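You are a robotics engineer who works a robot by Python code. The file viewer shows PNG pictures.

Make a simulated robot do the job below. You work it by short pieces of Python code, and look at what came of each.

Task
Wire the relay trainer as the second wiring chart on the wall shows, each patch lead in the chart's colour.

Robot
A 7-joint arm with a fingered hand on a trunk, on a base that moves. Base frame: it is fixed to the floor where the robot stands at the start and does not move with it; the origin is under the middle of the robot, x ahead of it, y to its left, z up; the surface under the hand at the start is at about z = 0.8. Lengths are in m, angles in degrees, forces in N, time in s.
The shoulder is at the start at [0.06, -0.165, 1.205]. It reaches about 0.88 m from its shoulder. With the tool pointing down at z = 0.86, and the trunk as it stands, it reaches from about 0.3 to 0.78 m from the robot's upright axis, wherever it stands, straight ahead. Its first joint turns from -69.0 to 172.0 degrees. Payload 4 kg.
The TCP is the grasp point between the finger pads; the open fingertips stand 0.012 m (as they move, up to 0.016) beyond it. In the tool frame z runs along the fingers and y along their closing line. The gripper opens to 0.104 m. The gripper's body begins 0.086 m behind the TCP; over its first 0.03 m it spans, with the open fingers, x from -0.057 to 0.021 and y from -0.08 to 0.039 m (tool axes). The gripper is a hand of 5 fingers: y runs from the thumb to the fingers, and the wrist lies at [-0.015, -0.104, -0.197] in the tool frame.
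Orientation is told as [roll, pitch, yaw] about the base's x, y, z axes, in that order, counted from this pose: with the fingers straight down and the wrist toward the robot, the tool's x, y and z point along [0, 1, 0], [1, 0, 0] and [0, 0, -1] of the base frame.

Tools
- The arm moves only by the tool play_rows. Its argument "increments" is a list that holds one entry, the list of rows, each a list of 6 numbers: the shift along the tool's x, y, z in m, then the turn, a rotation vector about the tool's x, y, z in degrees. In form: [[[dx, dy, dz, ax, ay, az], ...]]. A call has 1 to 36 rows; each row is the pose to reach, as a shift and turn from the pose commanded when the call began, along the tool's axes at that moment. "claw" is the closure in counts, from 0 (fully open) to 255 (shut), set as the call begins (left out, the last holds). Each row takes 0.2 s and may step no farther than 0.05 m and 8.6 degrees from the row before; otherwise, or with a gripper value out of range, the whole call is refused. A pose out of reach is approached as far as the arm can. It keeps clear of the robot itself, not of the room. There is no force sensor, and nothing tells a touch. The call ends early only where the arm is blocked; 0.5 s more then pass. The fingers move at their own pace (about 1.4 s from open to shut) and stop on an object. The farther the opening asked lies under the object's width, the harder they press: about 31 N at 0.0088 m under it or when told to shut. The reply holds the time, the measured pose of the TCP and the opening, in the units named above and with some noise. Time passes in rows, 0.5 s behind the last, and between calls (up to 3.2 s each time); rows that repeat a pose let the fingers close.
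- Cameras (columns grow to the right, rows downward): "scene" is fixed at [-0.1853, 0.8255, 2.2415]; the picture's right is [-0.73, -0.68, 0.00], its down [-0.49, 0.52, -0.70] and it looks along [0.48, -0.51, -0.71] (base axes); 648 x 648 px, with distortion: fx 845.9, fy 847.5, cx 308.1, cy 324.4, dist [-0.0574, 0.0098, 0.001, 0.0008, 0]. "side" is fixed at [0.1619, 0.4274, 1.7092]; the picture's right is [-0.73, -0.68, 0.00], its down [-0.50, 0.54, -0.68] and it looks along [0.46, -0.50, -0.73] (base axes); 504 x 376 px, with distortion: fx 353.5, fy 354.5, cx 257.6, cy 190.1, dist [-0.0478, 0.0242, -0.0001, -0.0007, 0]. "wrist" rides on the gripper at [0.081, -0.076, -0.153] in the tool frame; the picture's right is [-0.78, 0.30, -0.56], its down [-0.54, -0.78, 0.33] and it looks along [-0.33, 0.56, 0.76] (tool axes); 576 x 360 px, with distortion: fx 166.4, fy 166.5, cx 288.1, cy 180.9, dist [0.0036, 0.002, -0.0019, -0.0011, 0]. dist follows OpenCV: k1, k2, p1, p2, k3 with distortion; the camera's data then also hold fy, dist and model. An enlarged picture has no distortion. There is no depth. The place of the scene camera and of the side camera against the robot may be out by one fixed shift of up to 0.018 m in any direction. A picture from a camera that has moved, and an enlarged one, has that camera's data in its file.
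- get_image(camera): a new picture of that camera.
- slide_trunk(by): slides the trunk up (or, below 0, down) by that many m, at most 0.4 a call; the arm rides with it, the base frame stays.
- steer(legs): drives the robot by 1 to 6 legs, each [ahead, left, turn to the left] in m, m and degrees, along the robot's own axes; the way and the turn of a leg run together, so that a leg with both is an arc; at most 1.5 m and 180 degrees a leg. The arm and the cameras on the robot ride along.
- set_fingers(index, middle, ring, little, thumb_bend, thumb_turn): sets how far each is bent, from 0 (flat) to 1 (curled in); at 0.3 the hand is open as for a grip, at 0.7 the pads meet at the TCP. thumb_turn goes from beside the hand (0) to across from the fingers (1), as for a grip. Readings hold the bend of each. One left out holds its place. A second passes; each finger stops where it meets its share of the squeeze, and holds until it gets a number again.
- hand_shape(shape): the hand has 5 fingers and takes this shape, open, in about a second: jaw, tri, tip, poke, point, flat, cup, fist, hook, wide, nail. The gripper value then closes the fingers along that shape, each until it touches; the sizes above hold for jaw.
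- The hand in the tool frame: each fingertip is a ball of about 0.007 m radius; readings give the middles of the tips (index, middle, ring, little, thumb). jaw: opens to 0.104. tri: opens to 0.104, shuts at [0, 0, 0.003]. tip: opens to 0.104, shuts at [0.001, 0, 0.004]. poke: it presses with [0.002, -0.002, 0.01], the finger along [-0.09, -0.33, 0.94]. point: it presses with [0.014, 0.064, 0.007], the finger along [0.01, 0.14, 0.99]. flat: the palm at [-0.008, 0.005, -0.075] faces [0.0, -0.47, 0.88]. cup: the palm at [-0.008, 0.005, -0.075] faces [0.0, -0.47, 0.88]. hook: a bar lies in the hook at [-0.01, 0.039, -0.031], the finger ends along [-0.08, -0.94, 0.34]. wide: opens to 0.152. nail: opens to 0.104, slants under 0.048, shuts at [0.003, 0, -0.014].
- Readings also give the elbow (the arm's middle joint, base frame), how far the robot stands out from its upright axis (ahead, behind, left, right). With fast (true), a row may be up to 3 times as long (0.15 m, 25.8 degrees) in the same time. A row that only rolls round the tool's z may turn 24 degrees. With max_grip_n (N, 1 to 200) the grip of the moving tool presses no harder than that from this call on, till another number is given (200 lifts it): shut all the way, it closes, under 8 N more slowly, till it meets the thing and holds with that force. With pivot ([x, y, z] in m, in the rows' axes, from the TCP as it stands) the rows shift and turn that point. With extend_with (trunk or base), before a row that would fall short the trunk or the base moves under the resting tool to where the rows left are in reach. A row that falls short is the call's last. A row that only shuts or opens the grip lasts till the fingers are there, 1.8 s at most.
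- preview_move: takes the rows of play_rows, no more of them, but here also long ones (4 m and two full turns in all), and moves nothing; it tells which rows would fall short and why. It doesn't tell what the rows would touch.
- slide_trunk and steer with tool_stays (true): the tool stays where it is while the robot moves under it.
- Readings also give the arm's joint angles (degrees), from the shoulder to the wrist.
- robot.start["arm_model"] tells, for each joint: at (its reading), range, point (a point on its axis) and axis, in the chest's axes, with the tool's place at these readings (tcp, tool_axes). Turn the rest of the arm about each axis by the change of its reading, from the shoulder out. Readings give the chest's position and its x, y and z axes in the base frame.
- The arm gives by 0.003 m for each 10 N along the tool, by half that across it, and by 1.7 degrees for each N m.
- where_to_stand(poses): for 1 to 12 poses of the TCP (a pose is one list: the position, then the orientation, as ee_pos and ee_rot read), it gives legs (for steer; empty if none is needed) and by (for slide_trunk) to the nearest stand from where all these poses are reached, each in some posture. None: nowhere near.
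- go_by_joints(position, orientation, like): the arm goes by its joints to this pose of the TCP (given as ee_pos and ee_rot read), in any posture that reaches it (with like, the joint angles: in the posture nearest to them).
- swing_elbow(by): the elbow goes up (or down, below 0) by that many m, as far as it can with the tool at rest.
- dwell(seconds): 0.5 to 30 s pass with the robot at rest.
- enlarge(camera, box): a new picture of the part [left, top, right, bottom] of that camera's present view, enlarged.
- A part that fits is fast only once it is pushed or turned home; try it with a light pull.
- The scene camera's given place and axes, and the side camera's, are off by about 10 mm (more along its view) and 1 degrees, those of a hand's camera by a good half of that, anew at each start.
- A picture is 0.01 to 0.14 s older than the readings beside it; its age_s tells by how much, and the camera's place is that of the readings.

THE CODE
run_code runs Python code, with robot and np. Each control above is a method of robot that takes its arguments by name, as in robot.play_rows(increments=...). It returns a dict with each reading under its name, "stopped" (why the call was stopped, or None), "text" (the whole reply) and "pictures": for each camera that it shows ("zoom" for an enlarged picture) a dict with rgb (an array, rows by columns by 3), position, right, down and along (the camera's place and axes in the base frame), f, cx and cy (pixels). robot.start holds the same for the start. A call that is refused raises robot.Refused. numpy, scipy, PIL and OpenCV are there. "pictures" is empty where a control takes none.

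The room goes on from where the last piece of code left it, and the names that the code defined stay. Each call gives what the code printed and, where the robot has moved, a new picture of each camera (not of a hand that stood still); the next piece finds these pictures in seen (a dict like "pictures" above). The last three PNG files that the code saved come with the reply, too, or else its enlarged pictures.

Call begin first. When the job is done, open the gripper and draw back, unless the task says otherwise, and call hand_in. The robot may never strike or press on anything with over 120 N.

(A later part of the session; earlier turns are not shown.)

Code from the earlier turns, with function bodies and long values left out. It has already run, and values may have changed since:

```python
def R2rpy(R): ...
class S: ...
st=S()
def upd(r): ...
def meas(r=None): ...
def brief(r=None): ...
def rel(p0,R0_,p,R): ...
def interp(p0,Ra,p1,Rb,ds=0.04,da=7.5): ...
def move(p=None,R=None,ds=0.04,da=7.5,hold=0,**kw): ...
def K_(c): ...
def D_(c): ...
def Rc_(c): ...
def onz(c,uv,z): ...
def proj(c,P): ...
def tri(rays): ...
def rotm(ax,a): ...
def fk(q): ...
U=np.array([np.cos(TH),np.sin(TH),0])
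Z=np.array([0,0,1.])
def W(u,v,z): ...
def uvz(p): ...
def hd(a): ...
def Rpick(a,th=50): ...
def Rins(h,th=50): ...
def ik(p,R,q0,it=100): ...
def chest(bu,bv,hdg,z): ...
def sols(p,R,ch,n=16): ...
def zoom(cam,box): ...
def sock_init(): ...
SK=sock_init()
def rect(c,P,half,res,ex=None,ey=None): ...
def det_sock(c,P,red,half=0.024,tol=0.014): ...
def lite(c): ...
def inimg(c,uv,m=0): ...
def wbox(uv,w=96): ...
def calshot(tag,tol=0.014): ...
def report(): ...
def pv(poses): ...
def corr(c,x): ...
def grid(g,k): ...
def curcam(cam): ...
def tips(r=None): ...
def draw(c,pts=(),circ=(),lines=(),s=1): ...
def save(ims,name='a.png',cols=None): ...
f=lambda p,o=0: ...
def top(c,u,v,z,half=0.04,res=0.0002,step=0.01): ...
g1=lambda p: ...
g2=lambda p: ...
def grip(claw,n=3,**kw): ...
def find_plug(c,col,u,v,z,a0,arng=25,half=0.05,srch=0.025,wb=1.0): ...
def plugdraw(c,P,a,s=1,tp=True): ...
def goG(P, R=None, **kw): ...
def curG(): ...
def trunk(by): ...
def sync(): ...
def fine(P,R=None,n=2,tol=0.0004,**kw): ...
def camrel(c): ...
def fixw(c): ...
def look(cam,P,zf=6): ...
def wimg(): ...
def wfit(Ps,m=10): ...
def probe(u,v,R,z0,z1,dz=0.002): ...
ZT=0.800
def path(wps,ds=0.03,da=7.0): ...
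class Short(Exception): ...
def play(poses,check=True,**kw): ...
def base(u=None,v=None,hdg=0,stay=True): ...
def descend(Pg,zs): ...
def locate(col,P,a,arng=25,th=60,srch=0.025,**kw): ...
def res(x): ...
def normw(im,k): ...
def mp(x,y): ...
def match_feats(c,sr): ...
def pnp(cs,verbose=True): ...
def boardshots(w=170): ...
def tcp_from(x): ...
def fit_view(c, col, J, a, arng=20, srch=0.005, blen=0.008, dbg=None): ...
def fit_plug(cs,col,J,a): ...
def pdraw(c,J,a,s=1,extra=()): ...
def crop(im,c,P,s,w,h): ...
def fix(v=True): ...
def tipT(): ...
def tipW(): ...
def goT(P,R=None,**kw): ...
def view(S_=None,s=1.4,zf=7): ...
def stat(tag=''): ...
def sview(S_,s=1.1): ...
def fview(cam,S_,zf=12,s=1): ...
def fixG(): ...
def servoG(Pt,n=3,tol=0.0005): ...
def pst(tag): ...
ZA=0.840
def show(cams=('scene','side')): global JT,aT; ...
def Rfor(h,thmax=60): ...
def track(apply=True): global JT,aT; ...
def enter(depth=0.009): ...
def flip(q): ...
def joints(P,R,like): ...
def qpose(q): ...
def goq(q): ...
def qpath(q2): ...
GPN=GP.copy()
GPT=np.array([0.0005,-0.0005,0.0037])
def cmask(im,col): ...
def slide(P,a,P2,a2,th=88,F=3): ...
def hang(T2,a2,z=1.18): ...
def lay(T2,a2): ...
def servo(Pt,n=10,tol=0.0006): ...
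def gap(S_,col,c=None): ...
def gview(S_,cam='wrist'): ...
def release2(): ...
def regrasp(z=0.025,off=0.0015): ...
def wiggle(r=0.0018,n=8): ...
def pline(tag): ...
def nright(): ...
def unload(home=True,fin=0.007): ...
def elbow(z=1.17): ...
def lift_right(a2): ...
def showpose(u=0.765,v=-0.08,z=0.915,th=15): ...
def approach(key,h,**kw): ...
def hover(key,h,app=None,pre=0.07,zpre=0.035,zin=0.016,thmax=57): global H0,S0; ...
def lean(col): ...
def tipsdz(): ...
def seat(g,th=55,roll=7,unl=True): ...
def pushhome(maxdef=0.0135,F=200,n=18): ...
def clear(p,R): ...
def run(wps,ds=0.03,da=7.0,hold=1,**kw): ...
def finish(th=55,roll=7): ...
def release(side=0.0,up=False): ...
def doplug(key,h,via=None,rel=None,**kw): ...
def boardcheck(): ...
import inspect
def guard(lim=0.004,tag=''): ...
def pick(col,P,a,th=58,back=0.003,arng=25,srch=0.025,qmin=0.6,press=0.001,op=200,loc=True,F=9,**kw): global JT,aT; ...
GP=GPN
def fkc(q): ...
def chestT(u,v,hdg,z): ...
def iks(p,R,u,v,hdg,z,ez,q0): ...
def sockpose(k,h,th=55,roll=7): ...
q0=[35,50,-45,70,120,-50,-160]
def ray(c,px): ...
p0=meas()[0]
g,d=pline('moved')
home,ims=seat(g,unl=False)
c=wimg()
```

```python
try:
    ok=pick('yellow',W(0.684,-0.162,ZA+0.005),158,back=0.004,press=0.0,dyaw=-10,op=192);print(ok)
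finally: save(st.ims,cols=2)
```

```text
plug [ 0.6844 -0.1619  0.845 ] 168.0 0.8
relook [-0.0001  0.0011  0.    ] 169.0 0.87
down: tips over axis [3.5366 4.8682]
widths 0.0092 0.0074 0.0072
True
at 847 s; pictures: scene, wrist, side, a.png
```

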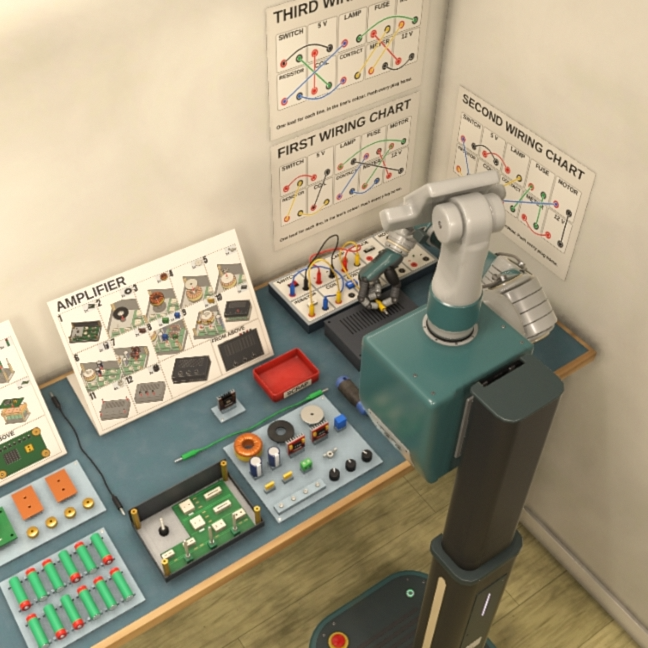

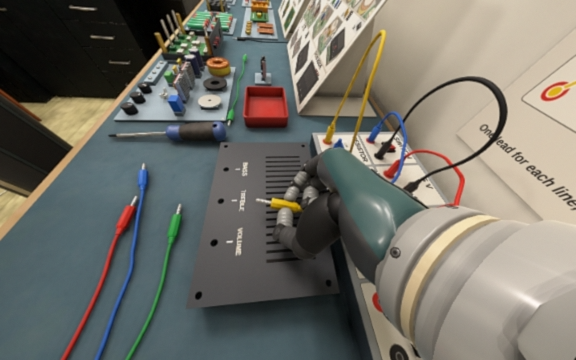

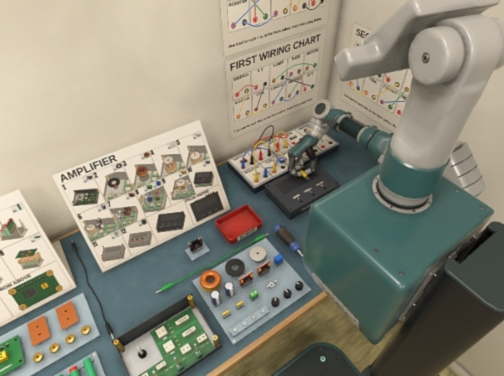

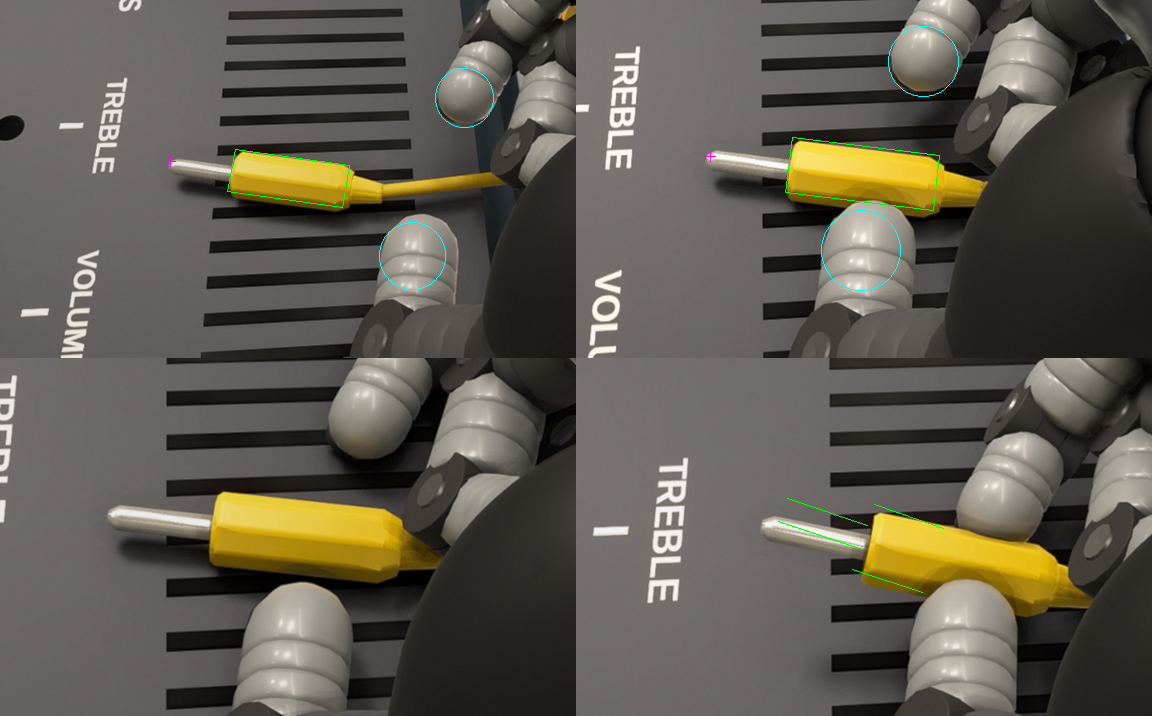

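```python
run([(curG()+0.03*Z+0.005*U,None),(W(0.71,-0.19,0.92),Rpick(165,75)),(W(0.735,-0.19,0.915),Rins(0,15))],da=6,hold=2);report()
ims=show();save(ims+[draw(look('side',W(0.76,-0.14,0.87),4))])
```

```text
uvz [ 0.7423 -0.1894  0.901 ] cam [ 0.6242 -0.2646  1.028 ] wrist [ 0.7054 -0.2932  1.0952] elbow [ 0.3879 -0.3134  1.0674] q [32.3, 47.9, -23.5, 79.6, 87.8, -79.7, -88.2] w 0.0072
pnp n 34 / 34 med 0.08 dt mm [-1.7  2.3  0.4] dr [0.3  0.16 0.01] sd mm [0.33 0.25 0.16]
fit q [1.43, 1.34, 1.28] res mm [0.15 0.08 0.08] ang res [ 0.  -0.2  0.2]
JT [ 0.0187 -0.0033 -0.0055] theta 69.2 yaw -10.6 lever 18.0 off [-0.8  0.5  2.4] w 0.0072
at 850 s; pictures: scene, wrist, side, a.png
```

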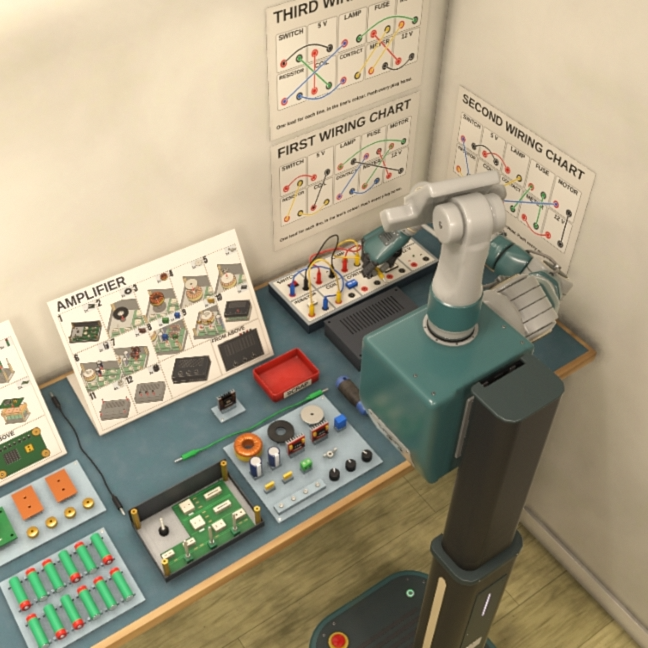

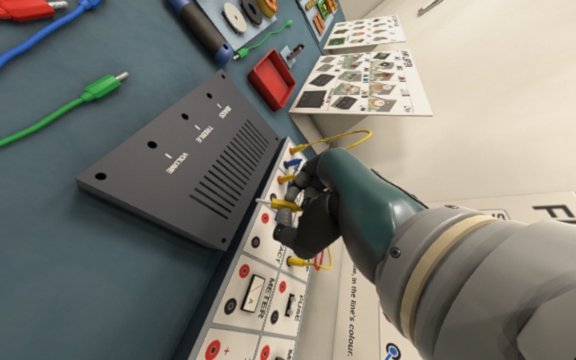

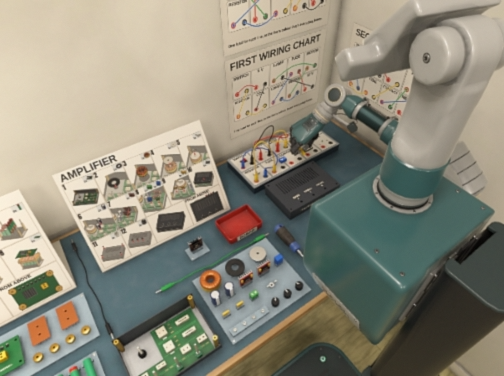

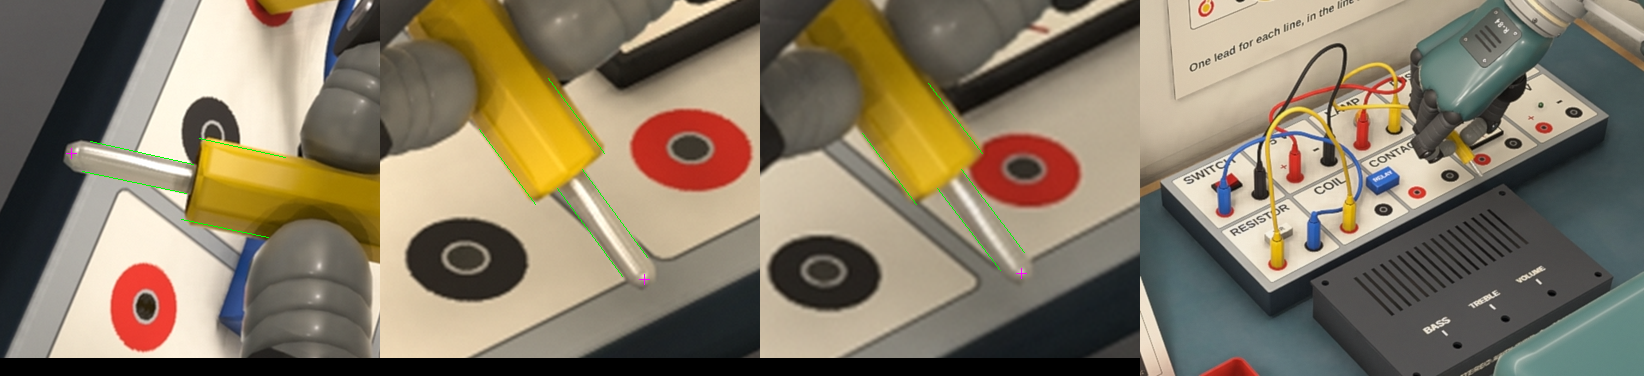

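```python
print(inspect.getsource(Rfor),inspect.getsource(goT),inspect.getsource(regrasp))
cs_=look('side',W(0.8,-0.165,0.84),10);cc=look('scene',W(0.8,-0.165,0.84),14);cw=look('wrist',W(0.8,-0.165,0.84),4)
save([top(cs_,0.795,-0.165,0.847,(0.05,0.04),0.0002,0.01),top(cs_,0.795,-0.165,0.833,(0.05,0.04),0.0002,0.01),top(cw,0.795,-0.165,0.847,(0.05,0.04),0.0002,0.01)])
Ri=Rfor(22,58);print(uvz(Ri.T).round(2));print(clear(SK['F3']+0.028*Z-Ri@GP,Ri))
```

```text
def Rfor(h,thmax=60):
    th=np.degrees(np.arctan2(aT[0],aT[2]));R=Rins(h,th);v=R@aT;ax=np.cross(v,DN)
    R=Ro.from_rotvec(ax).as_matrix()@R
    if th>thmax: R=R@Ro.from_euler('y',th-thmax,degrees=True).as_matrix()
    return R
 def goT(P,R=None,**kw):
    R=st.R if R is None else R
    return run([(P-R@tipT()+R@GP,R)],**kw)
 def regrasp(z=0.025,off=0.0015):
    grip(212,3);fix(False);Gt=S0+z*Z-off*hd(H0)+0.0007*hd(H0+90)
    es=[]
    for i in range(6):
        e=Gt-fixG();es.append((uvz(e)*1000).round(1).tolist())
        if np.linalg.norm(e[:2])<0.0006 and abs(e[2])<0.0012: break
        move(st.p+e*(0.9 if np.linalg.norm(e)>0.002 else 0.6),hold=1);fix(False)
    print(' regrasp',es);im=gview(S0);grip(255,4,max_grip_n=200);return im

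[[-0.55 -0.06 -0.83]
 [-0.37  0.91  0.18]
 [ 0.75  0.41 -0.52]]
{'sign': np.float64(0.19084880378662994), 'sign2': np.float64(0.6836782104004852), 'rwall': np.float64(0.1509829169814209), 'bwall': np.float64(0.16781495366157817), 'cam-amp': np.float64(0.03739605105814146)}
at 850 s; pictures: a.png
```

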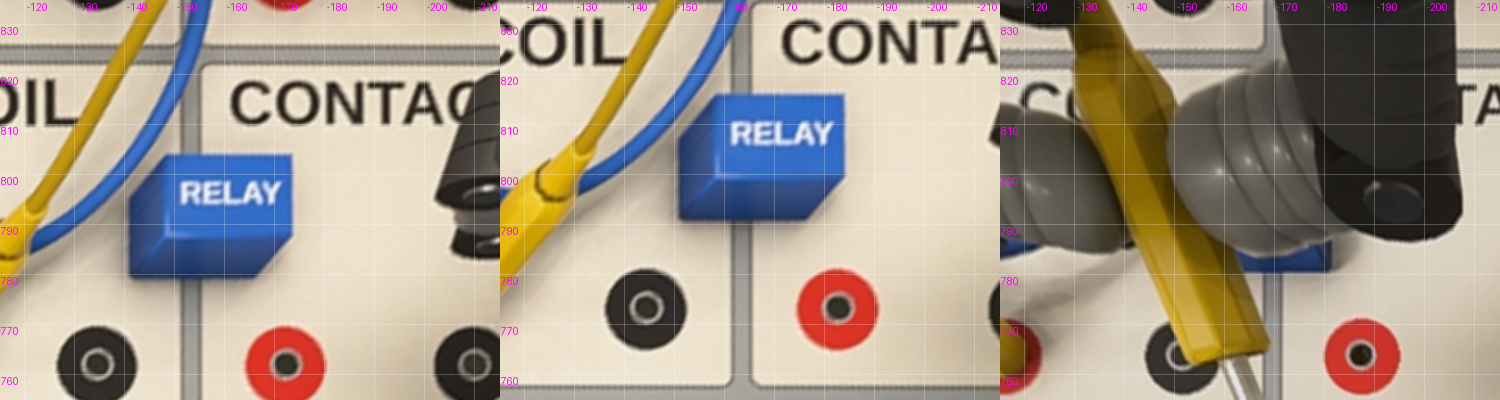

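```python
home=doplug('F3',18,via=(0.73,-0.16,0.905),pre=0.04,zpre=0.03,thmax=58);print(home)
```

```text
uvz [ 0.7883 -0.1374  0.8725] cam [ 0.6484 -0.2646  0.8697] wrist [ 0.6755 -0.3051  0.9674] elbow [ 0.3718 -0.3326  1.0806] q [32.4, 53.2, -48.5, 69.9, 145.4, -51.1, -161.2] w 0.007
pnp n 16 / 17 med 0.16 dt mm [-3.6  0.8 -0.6] dr [0.15 0.25 0.02] sd mm [0.16 0.17 0.13]
track q 1.42 pitch,yaw [-0.9 -0.1] ty,tn,slip mm [ 0.  -0.1  0.4]
pnp n 16 / 17 med 0.15 dt mm [-3.6  0.8 -0.6] dr [0.15 0.25 0.02] sd mm [0.16 0.16 0.13]
 servo [[1.0, 0.1, -3.0], [0.2, 0.6, -0.0]]
pnp n 14 / 15 med 0.18 dt mm [-2.8  1.6 -1.4] dr [0.26 0.35 0.08] sd mm [0.19 0.19 0.14]
 servo [[0.2, 0.6, -1.0], [0.5, 0.5, -0.6], [0.4, 0.1, 0.5]]
entered: gap 11.6 G-S [-7.4 -3.6 28.9] cmd-meas [ 2.6 -0.9 -2.1] 0.0067
 at detent: gap 6.3 True lever 15.1 defl -5.0
 regrasp [[1.0, -0.1, 1.8], [-0.2, -0.1, 1.1]]
 push gap/Gz/defl 5.7/27.7/-2.1 5.7/27.0/-3.4 5.6/25.9/-6.8 5.3/25.1/-7.1 4.9/24.3/-7.7 4.2/23.0/-8.7 3.9/22.0/-10.2 0.2/18.4/-7.0 G-S [-2.8 -0.5 18.4] w 0.0024
home True tips dz 2.2
True
at 876 s; pictures: scene, wrist, side, a.png
```

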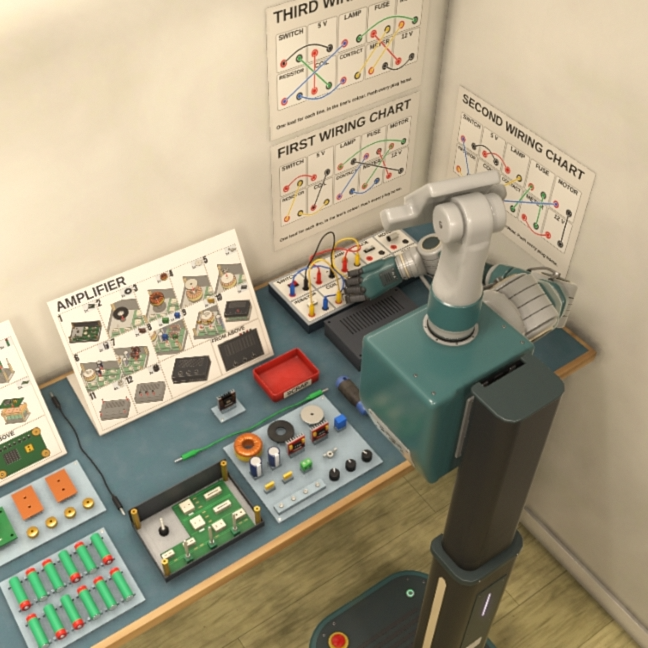

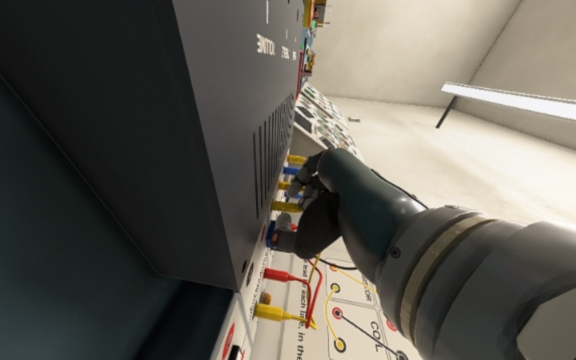

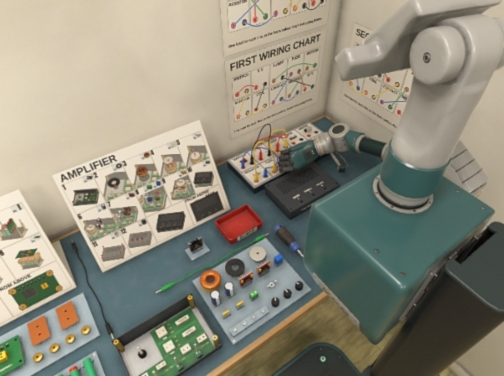

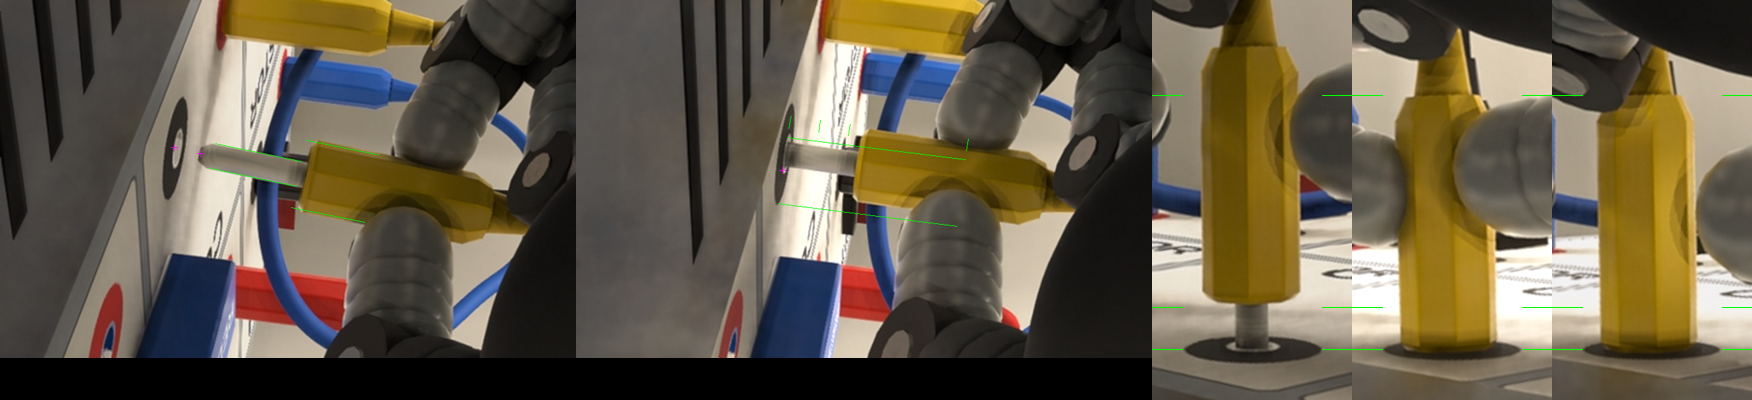

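```python
release()
run([(W(0.66,-0.15,0.97),Rpick(160,70)),(W(0.58,-0.10,1.08),Rpick(140,62))],hold=1);elbow(1.2);report()
c1=look('scene',W(0.68,0.52,0.8),2.6);c2=look('side',W(0.78,-0.15,0.86),4)
save([top(c1,0.68,0.50,0.805,(0.16,0.17),0.0005,0.02),draw(c2)])
```

```text
uvz [ 0.5737 -0.0967  1.0677] cam [ 0.5253 -0.1557  1.2407] wrist [ 0.5886 -0.2445  1.2344] elbow [ 0.3105 -0.4005  1.2158] q [47.0, 80.1, -46.2, 116.4, 120.4, -65.5, -14.6] w 0.0212
at 884 s; pictures: scene, wrist, side, a.png
```

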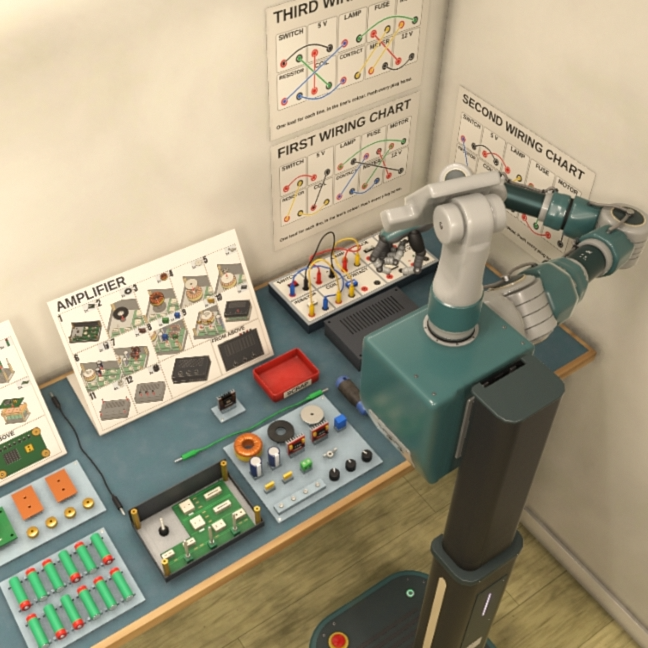

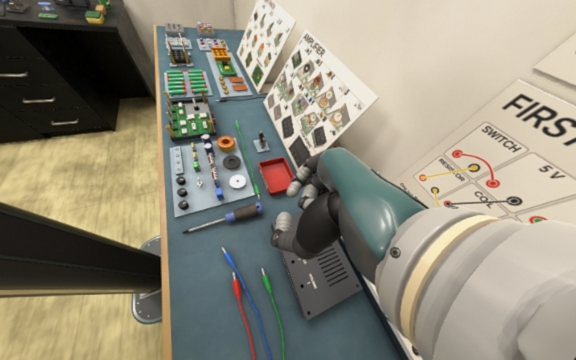

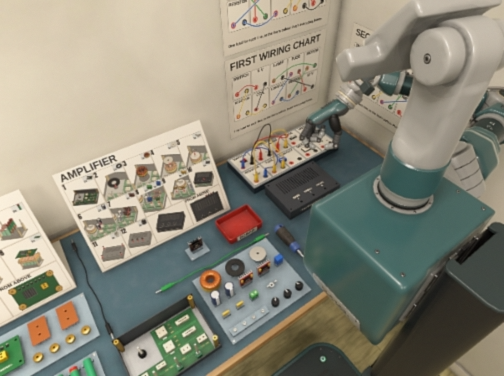

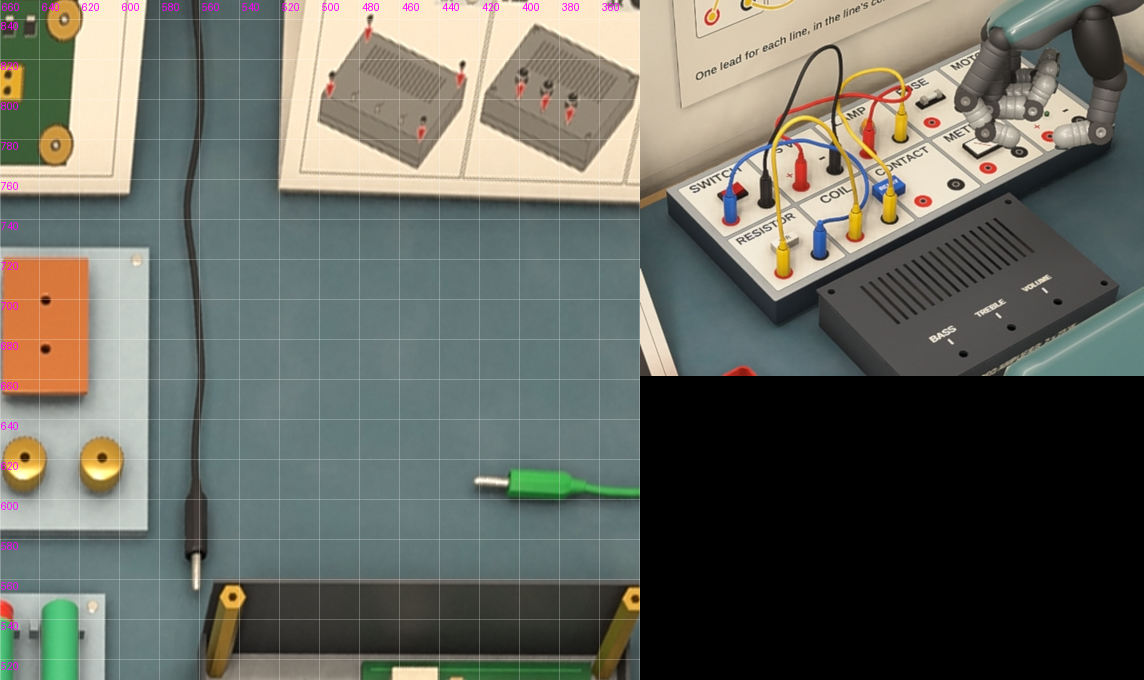

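```python
base(0.17,0.60,stay=False)
upd(robot.hand_shape(shape='tip'));GP=GPT;grip(214,3)
Pk=W(0.589,0.558,ZT+0.005)
run([(W(0.61,0.50,0.95),Rpick(170,80)),(Pk+0.03*U+0.04*Z,Rpick(180,85))],hold=2);report()
c=look('wrist',Pk,4);Pk,ak,q=find_plug(c,'black',*uvz(Pk),180,15);print(uvz(Pk),ak,q)
save([plugdraw(c,Pk,ak),top(c,0.59,0.56,0.805,(0.05,0.045),0.00025,0.01)])
```

```text
base [0.1744 0.604 ] 0.4 None chest z 1.255
uvz [0.6191 0.5579 0.8486] cam [0.5518 0.4808 1.0076] wrist [0.6513 0.453  1.0431] elbow [0.4236 0.2281 1.0701] q [43.9, 41.6, -63.1, 96.9, 87.0, -63.8, -48.1] w 0.0159
[0.5894 0.5571 0.805 ] 180.5 1.0140295
at 893 s; pictures: scene, wrist, side, a.png
```

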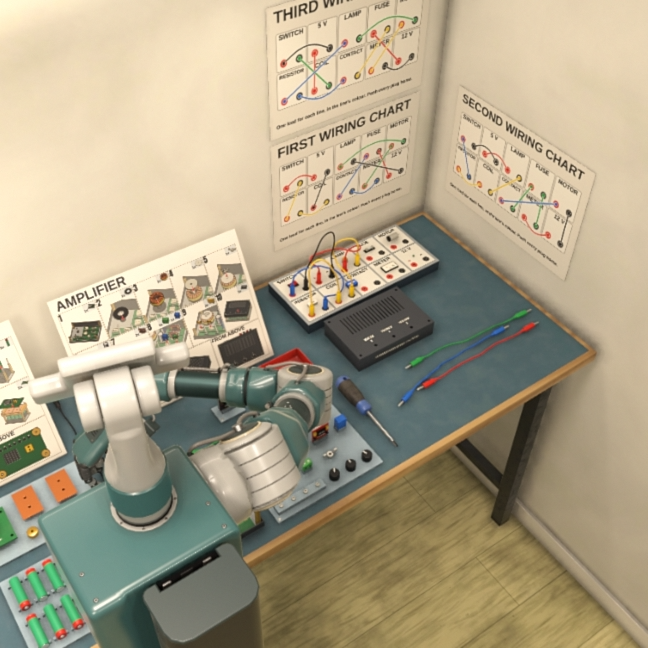

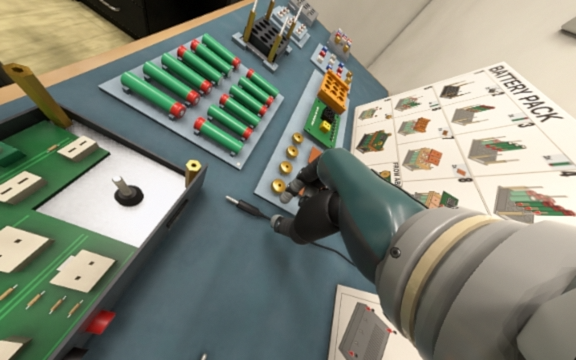

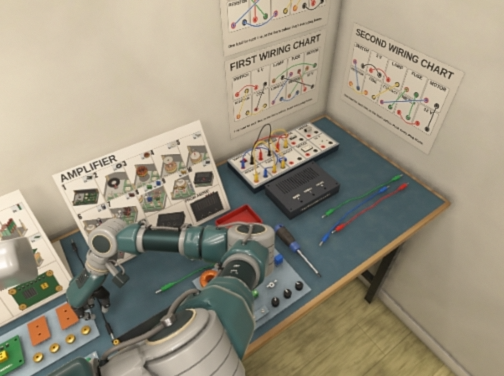

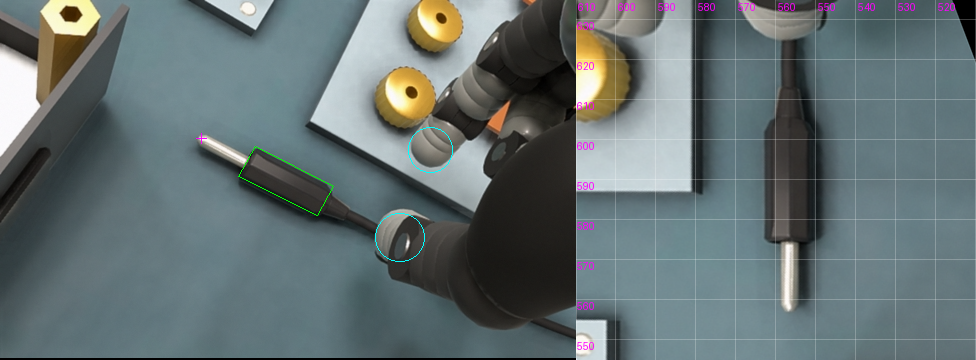

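```python
im=slide(Pk-0.002*U,180,W(0.598,0.498,ZT+0.005),175)
move(st.p+0.015*Z);upd(robot.hand_shape(shape='nail'));GP=GPN;grip(200,3)
P,a,q,c=locate('black',W(0.60,0.498,ZT+0.005),175);report()
save([im,plugdraw(c,P,a),draw(look('side',P,4))])
```

```text
0.0109 [0.5889 0.5583 0.8101]
plug [0.5981 0.5036 0.805 ] 192.5 0.96
uvz [0.6358 0.4952 0.8251] cam [0.635  0.4184 0.9978] wrist [0.7373 0.3812 0.988 ] elbow [0.4486 0.2582 1.0684] q [47.3, 35.4, -61.8, 67.0, 105.3, -82.5, -56.5] w 0.0228
at 909 s; pictures: scene, wrist, side, a.png
```

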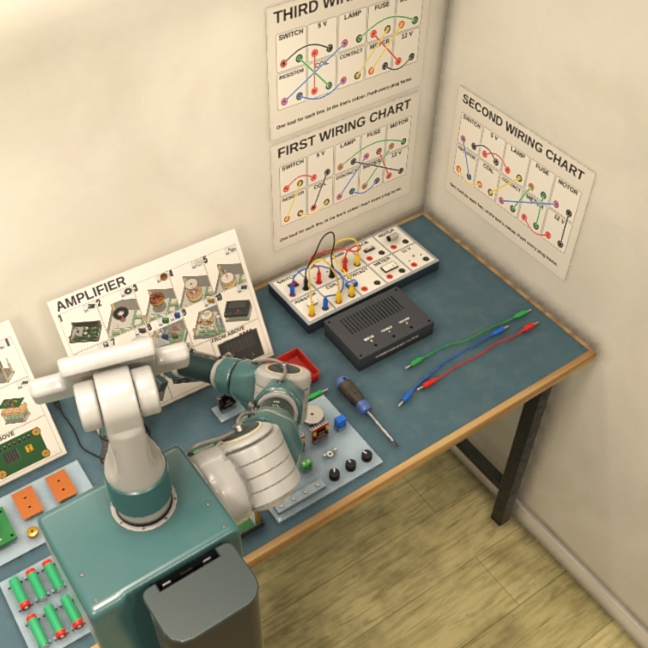

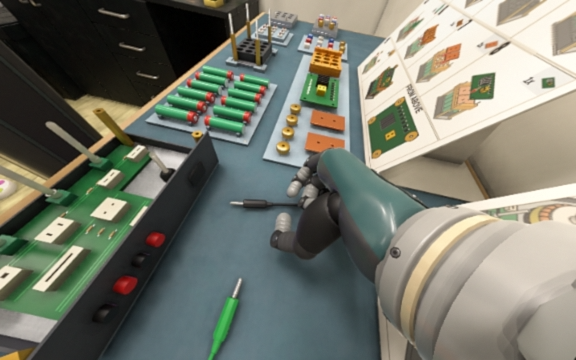

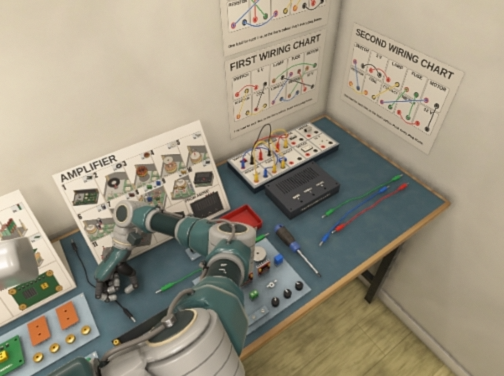

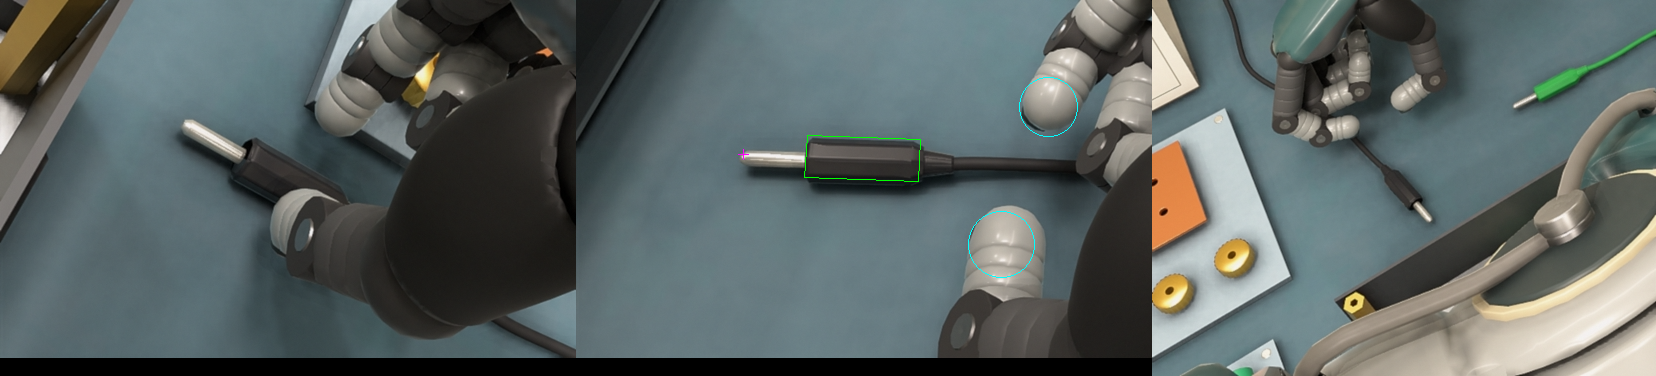

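```python
try:
    ok=pick('black',P,180,back=0.004,press=0.0,dyaw=-2);print(ok);report()
finally: save(st.ims,cols=2)
```

```text
plug [0.5978 0.5028 0.805 ] 193.0 0.85
relook [ 0.0011 -0.0004  0.    ] 193.5 0.72
down: tips over axis [2.2996 3.1505]
widths 0.0052 0.0063 0.0051
True
uvz [0.5985 0.5043 0.8103] cam [0.6254 0.4327 0.9832] wrist [0.7335 0.4251 0.9696] elbow [0.4633 0.276  1.0611] q [48.3, 31.3, -66.7, 66.0, 103.3, -90.4, -64.1] w 0.0051
at 917 s; pictures: scene, wrist, side, a.png
```

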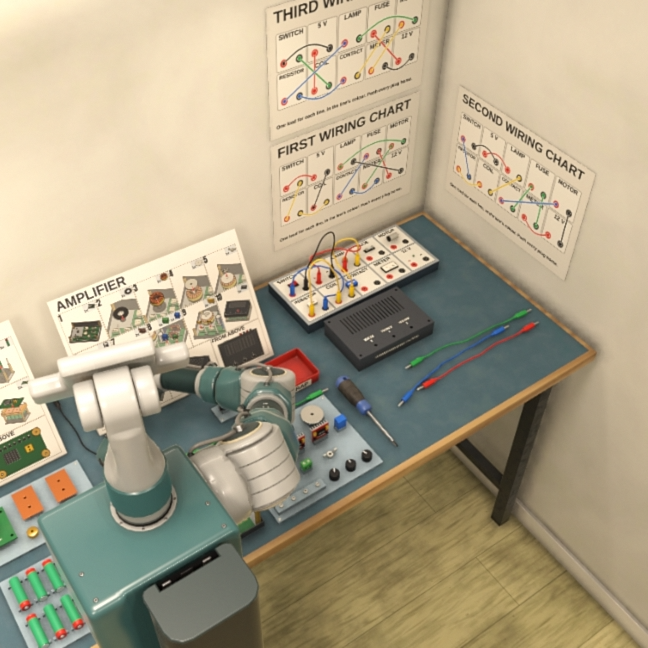

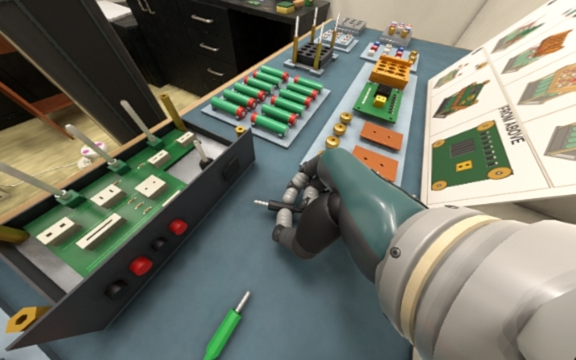

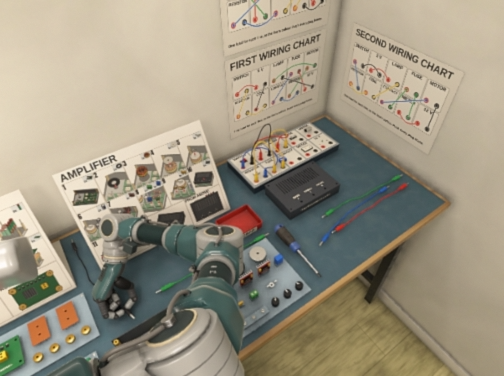

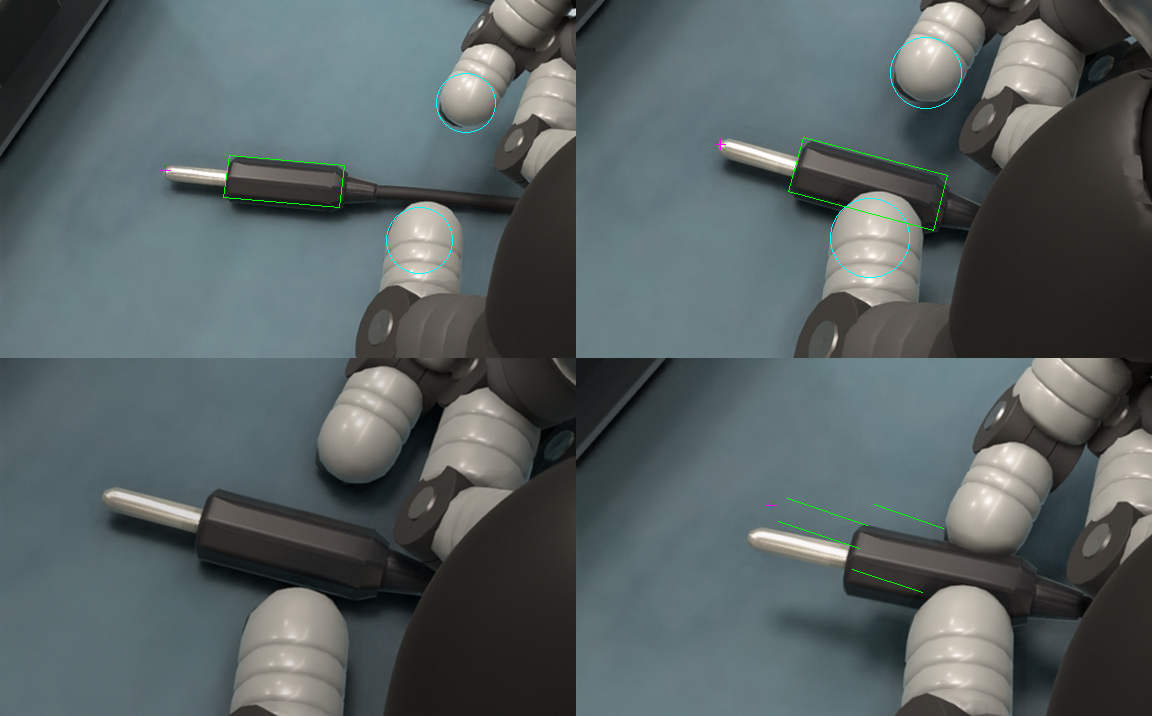

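```python
run([(W(0.60,0.507,0.87),None),(W(0.61,0.525,0.98),Rpick(170,60)),(W(0.62,0.53,1.12),Rpick(150,58)),(W(0.60,0.505,1.22),Rpick(140,58))],ds=0.015,hold=6);report()
save([draw(look('side',W(0.63,0.52,1.0),1.6)),draw(look('wrist',curG(),6))])
```

```text
uvz [0.5994 0.5093 1.2057] cam [0.5612 0.4426 1.3784] wrist [0.6236 0.3541 1.3644] elbow [0.4201 0.1605 1.2063] q [71.6, 57.6, -46.1, 110.1, 116.5, -79.7, 14.6] w 0.0051
at 925 s; pictures: scene, wrist, side, a.png
```

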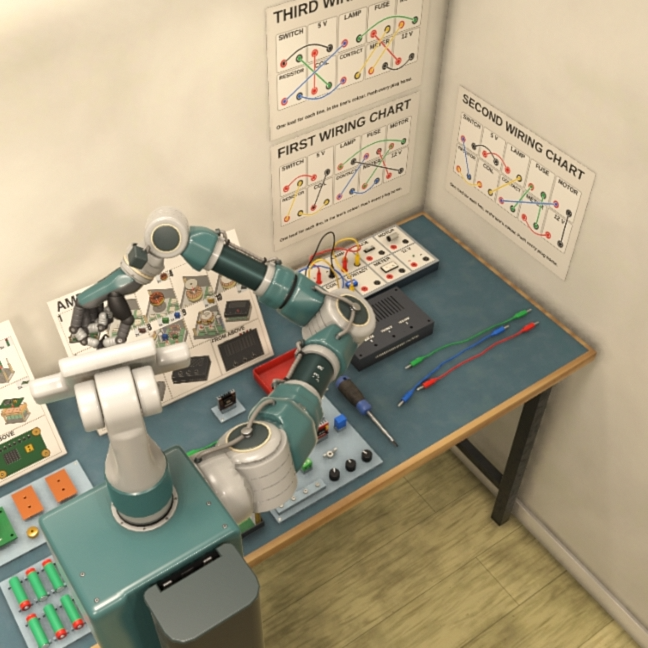

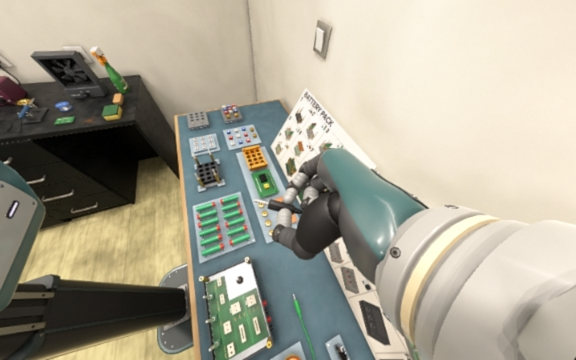

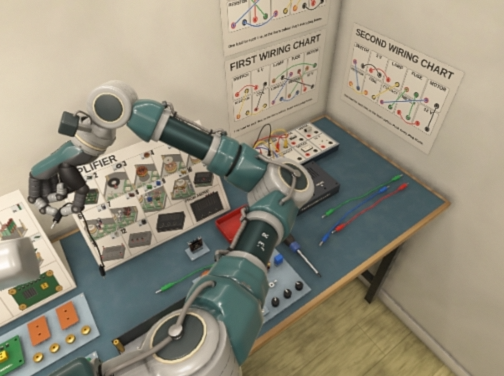

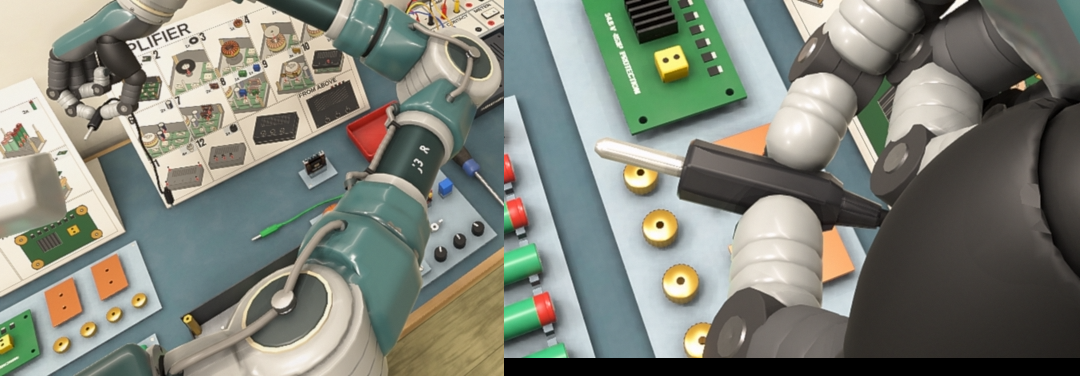

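```python
base(0.18,0.10,stay=False)
def hang2(T2,a2,ah,th,dz):
    run([(W(*T2,1.21)+0.04*hd(ah),Rpick(ah,th)),(W(*T2,1.18+dz)+0.04*hd(ah),Rpick(ah,th))],ds=0.015,hold=10)
def lay2(T2,a2,ah,th,dz):
    R=Rpick(ah,th);G0=W(*T2,dz)+0.04*hd(ah);d=-hd(a2)
    run([(G0+1.145*Z+0.003*d,R),(G0+1.125*Z+0.04*d,R),(G0+1.07*Z+0.095*d,R),(G0+1.01*Z+0.13*d,R)],ds=0.012)
T2=(0.60,-0.335)
run([(W(0.58,-0.15,1.22),Rpick(165,70))],ds=0.02);elbow(1.15)
hang2(T2,180,178,76,-0.04);report()
save([draw(look('scene',W(*T2,0.95),3)),draw(look('wrist',W(*T2,0.9),2))])
```

```text
base [0.1736 0.0912] 0.2 None chest z 1.2546
uvz [ 0.5604 -0.3318  1.1246] cam [ 0.5161 -0.4057  1.2929] wrist [ 0.6188 -0.4374  1.3125] elbow [ 0.2991 -0.4032  1.2752] q [59.6, 80.7, -51.3, 81.6, 122.7, -106.7, -76.0] w 0.0044
at 941 s; pictures: scene, wrist, side, a.png
```

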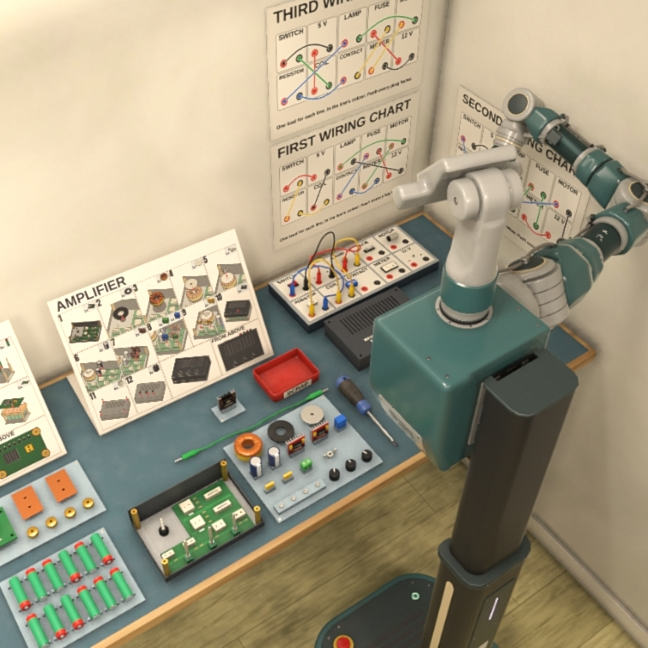

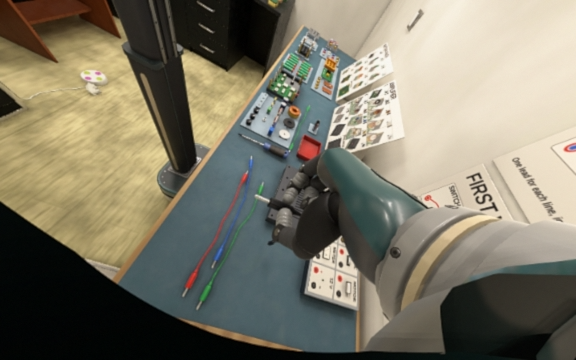

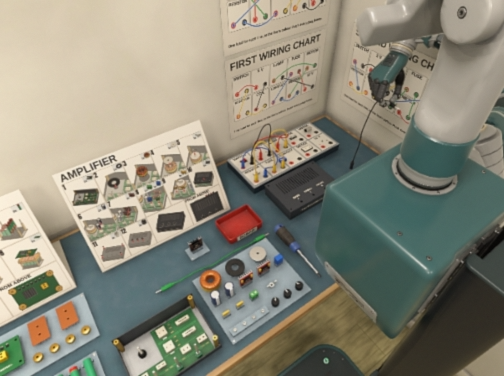

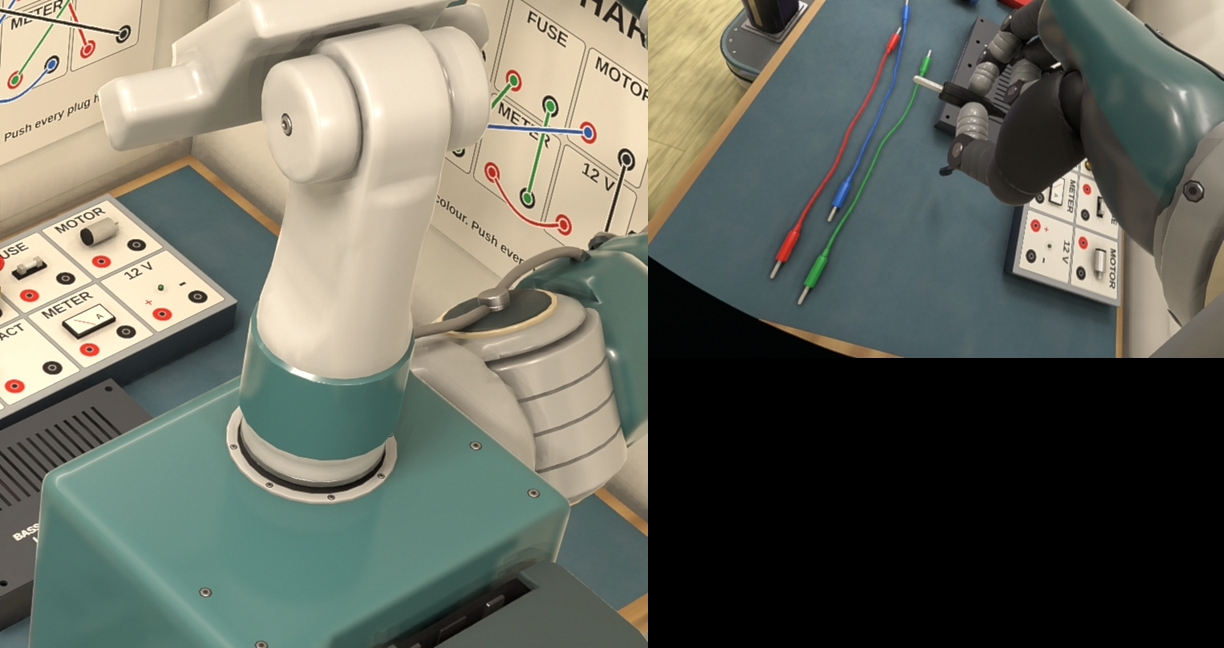

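```python
print(st.last['chest position'])
lay2(T2,180,178,76,-0.04);report()
run([(W(0.72,-0.27,0.945),Rpick(178,88)),(W(0.745,-0.22,0.915),Rins(0,15))],da=6,hold=2);report()
ims=show();save(ims+[draw(look('side',W(0.72,-0.27,0.85),3.5))])
```

```text
[0.1885, 0.0482, 1.2999]
uvz [ 0.6887 -0.3337  0.9585] cam [ 0.6444 -0.4075  1.1268] wrist [ 0.7471 -0.4393  1.1464] elbow [ 0.4494 -0.3133  1.2028] q [63.0, 48.0, -56.5, 33.3, 101.8, -104.1, -100.3] w 0.0043
uvz [ 0.7517 -0.2187  0.904 ] cam [ 0.6341 -0.2947  1.031 ] wrist [ 0.7155 -0.3227  1.0982] elbow [ 0.3987 -0.3343  1.1584] q [46.2, 52.8, -51.7, 66.0, 105.3, -67.0, -100.0] w 0.0052
pnp n 35 / 35 med 0.1 dt mm [-2.   1.6 -0.1] dr [ 0.14  0.38 -0.01] sd mm [0.31 0.23 0.14]
fit q [1.5, 0.87, 0.88] res mm [0.03 0.15 0.12] ang res [ 0.1 -0.7  0.7]
JT [ 0.0207 -0.0017 -0.0031] theta 74.5 yaw 0.2 lever 20.1 off [-1.6 -1.2  5.8] w 0.0052
at 951 s; pictures: scene, wrist, side, a.png
```

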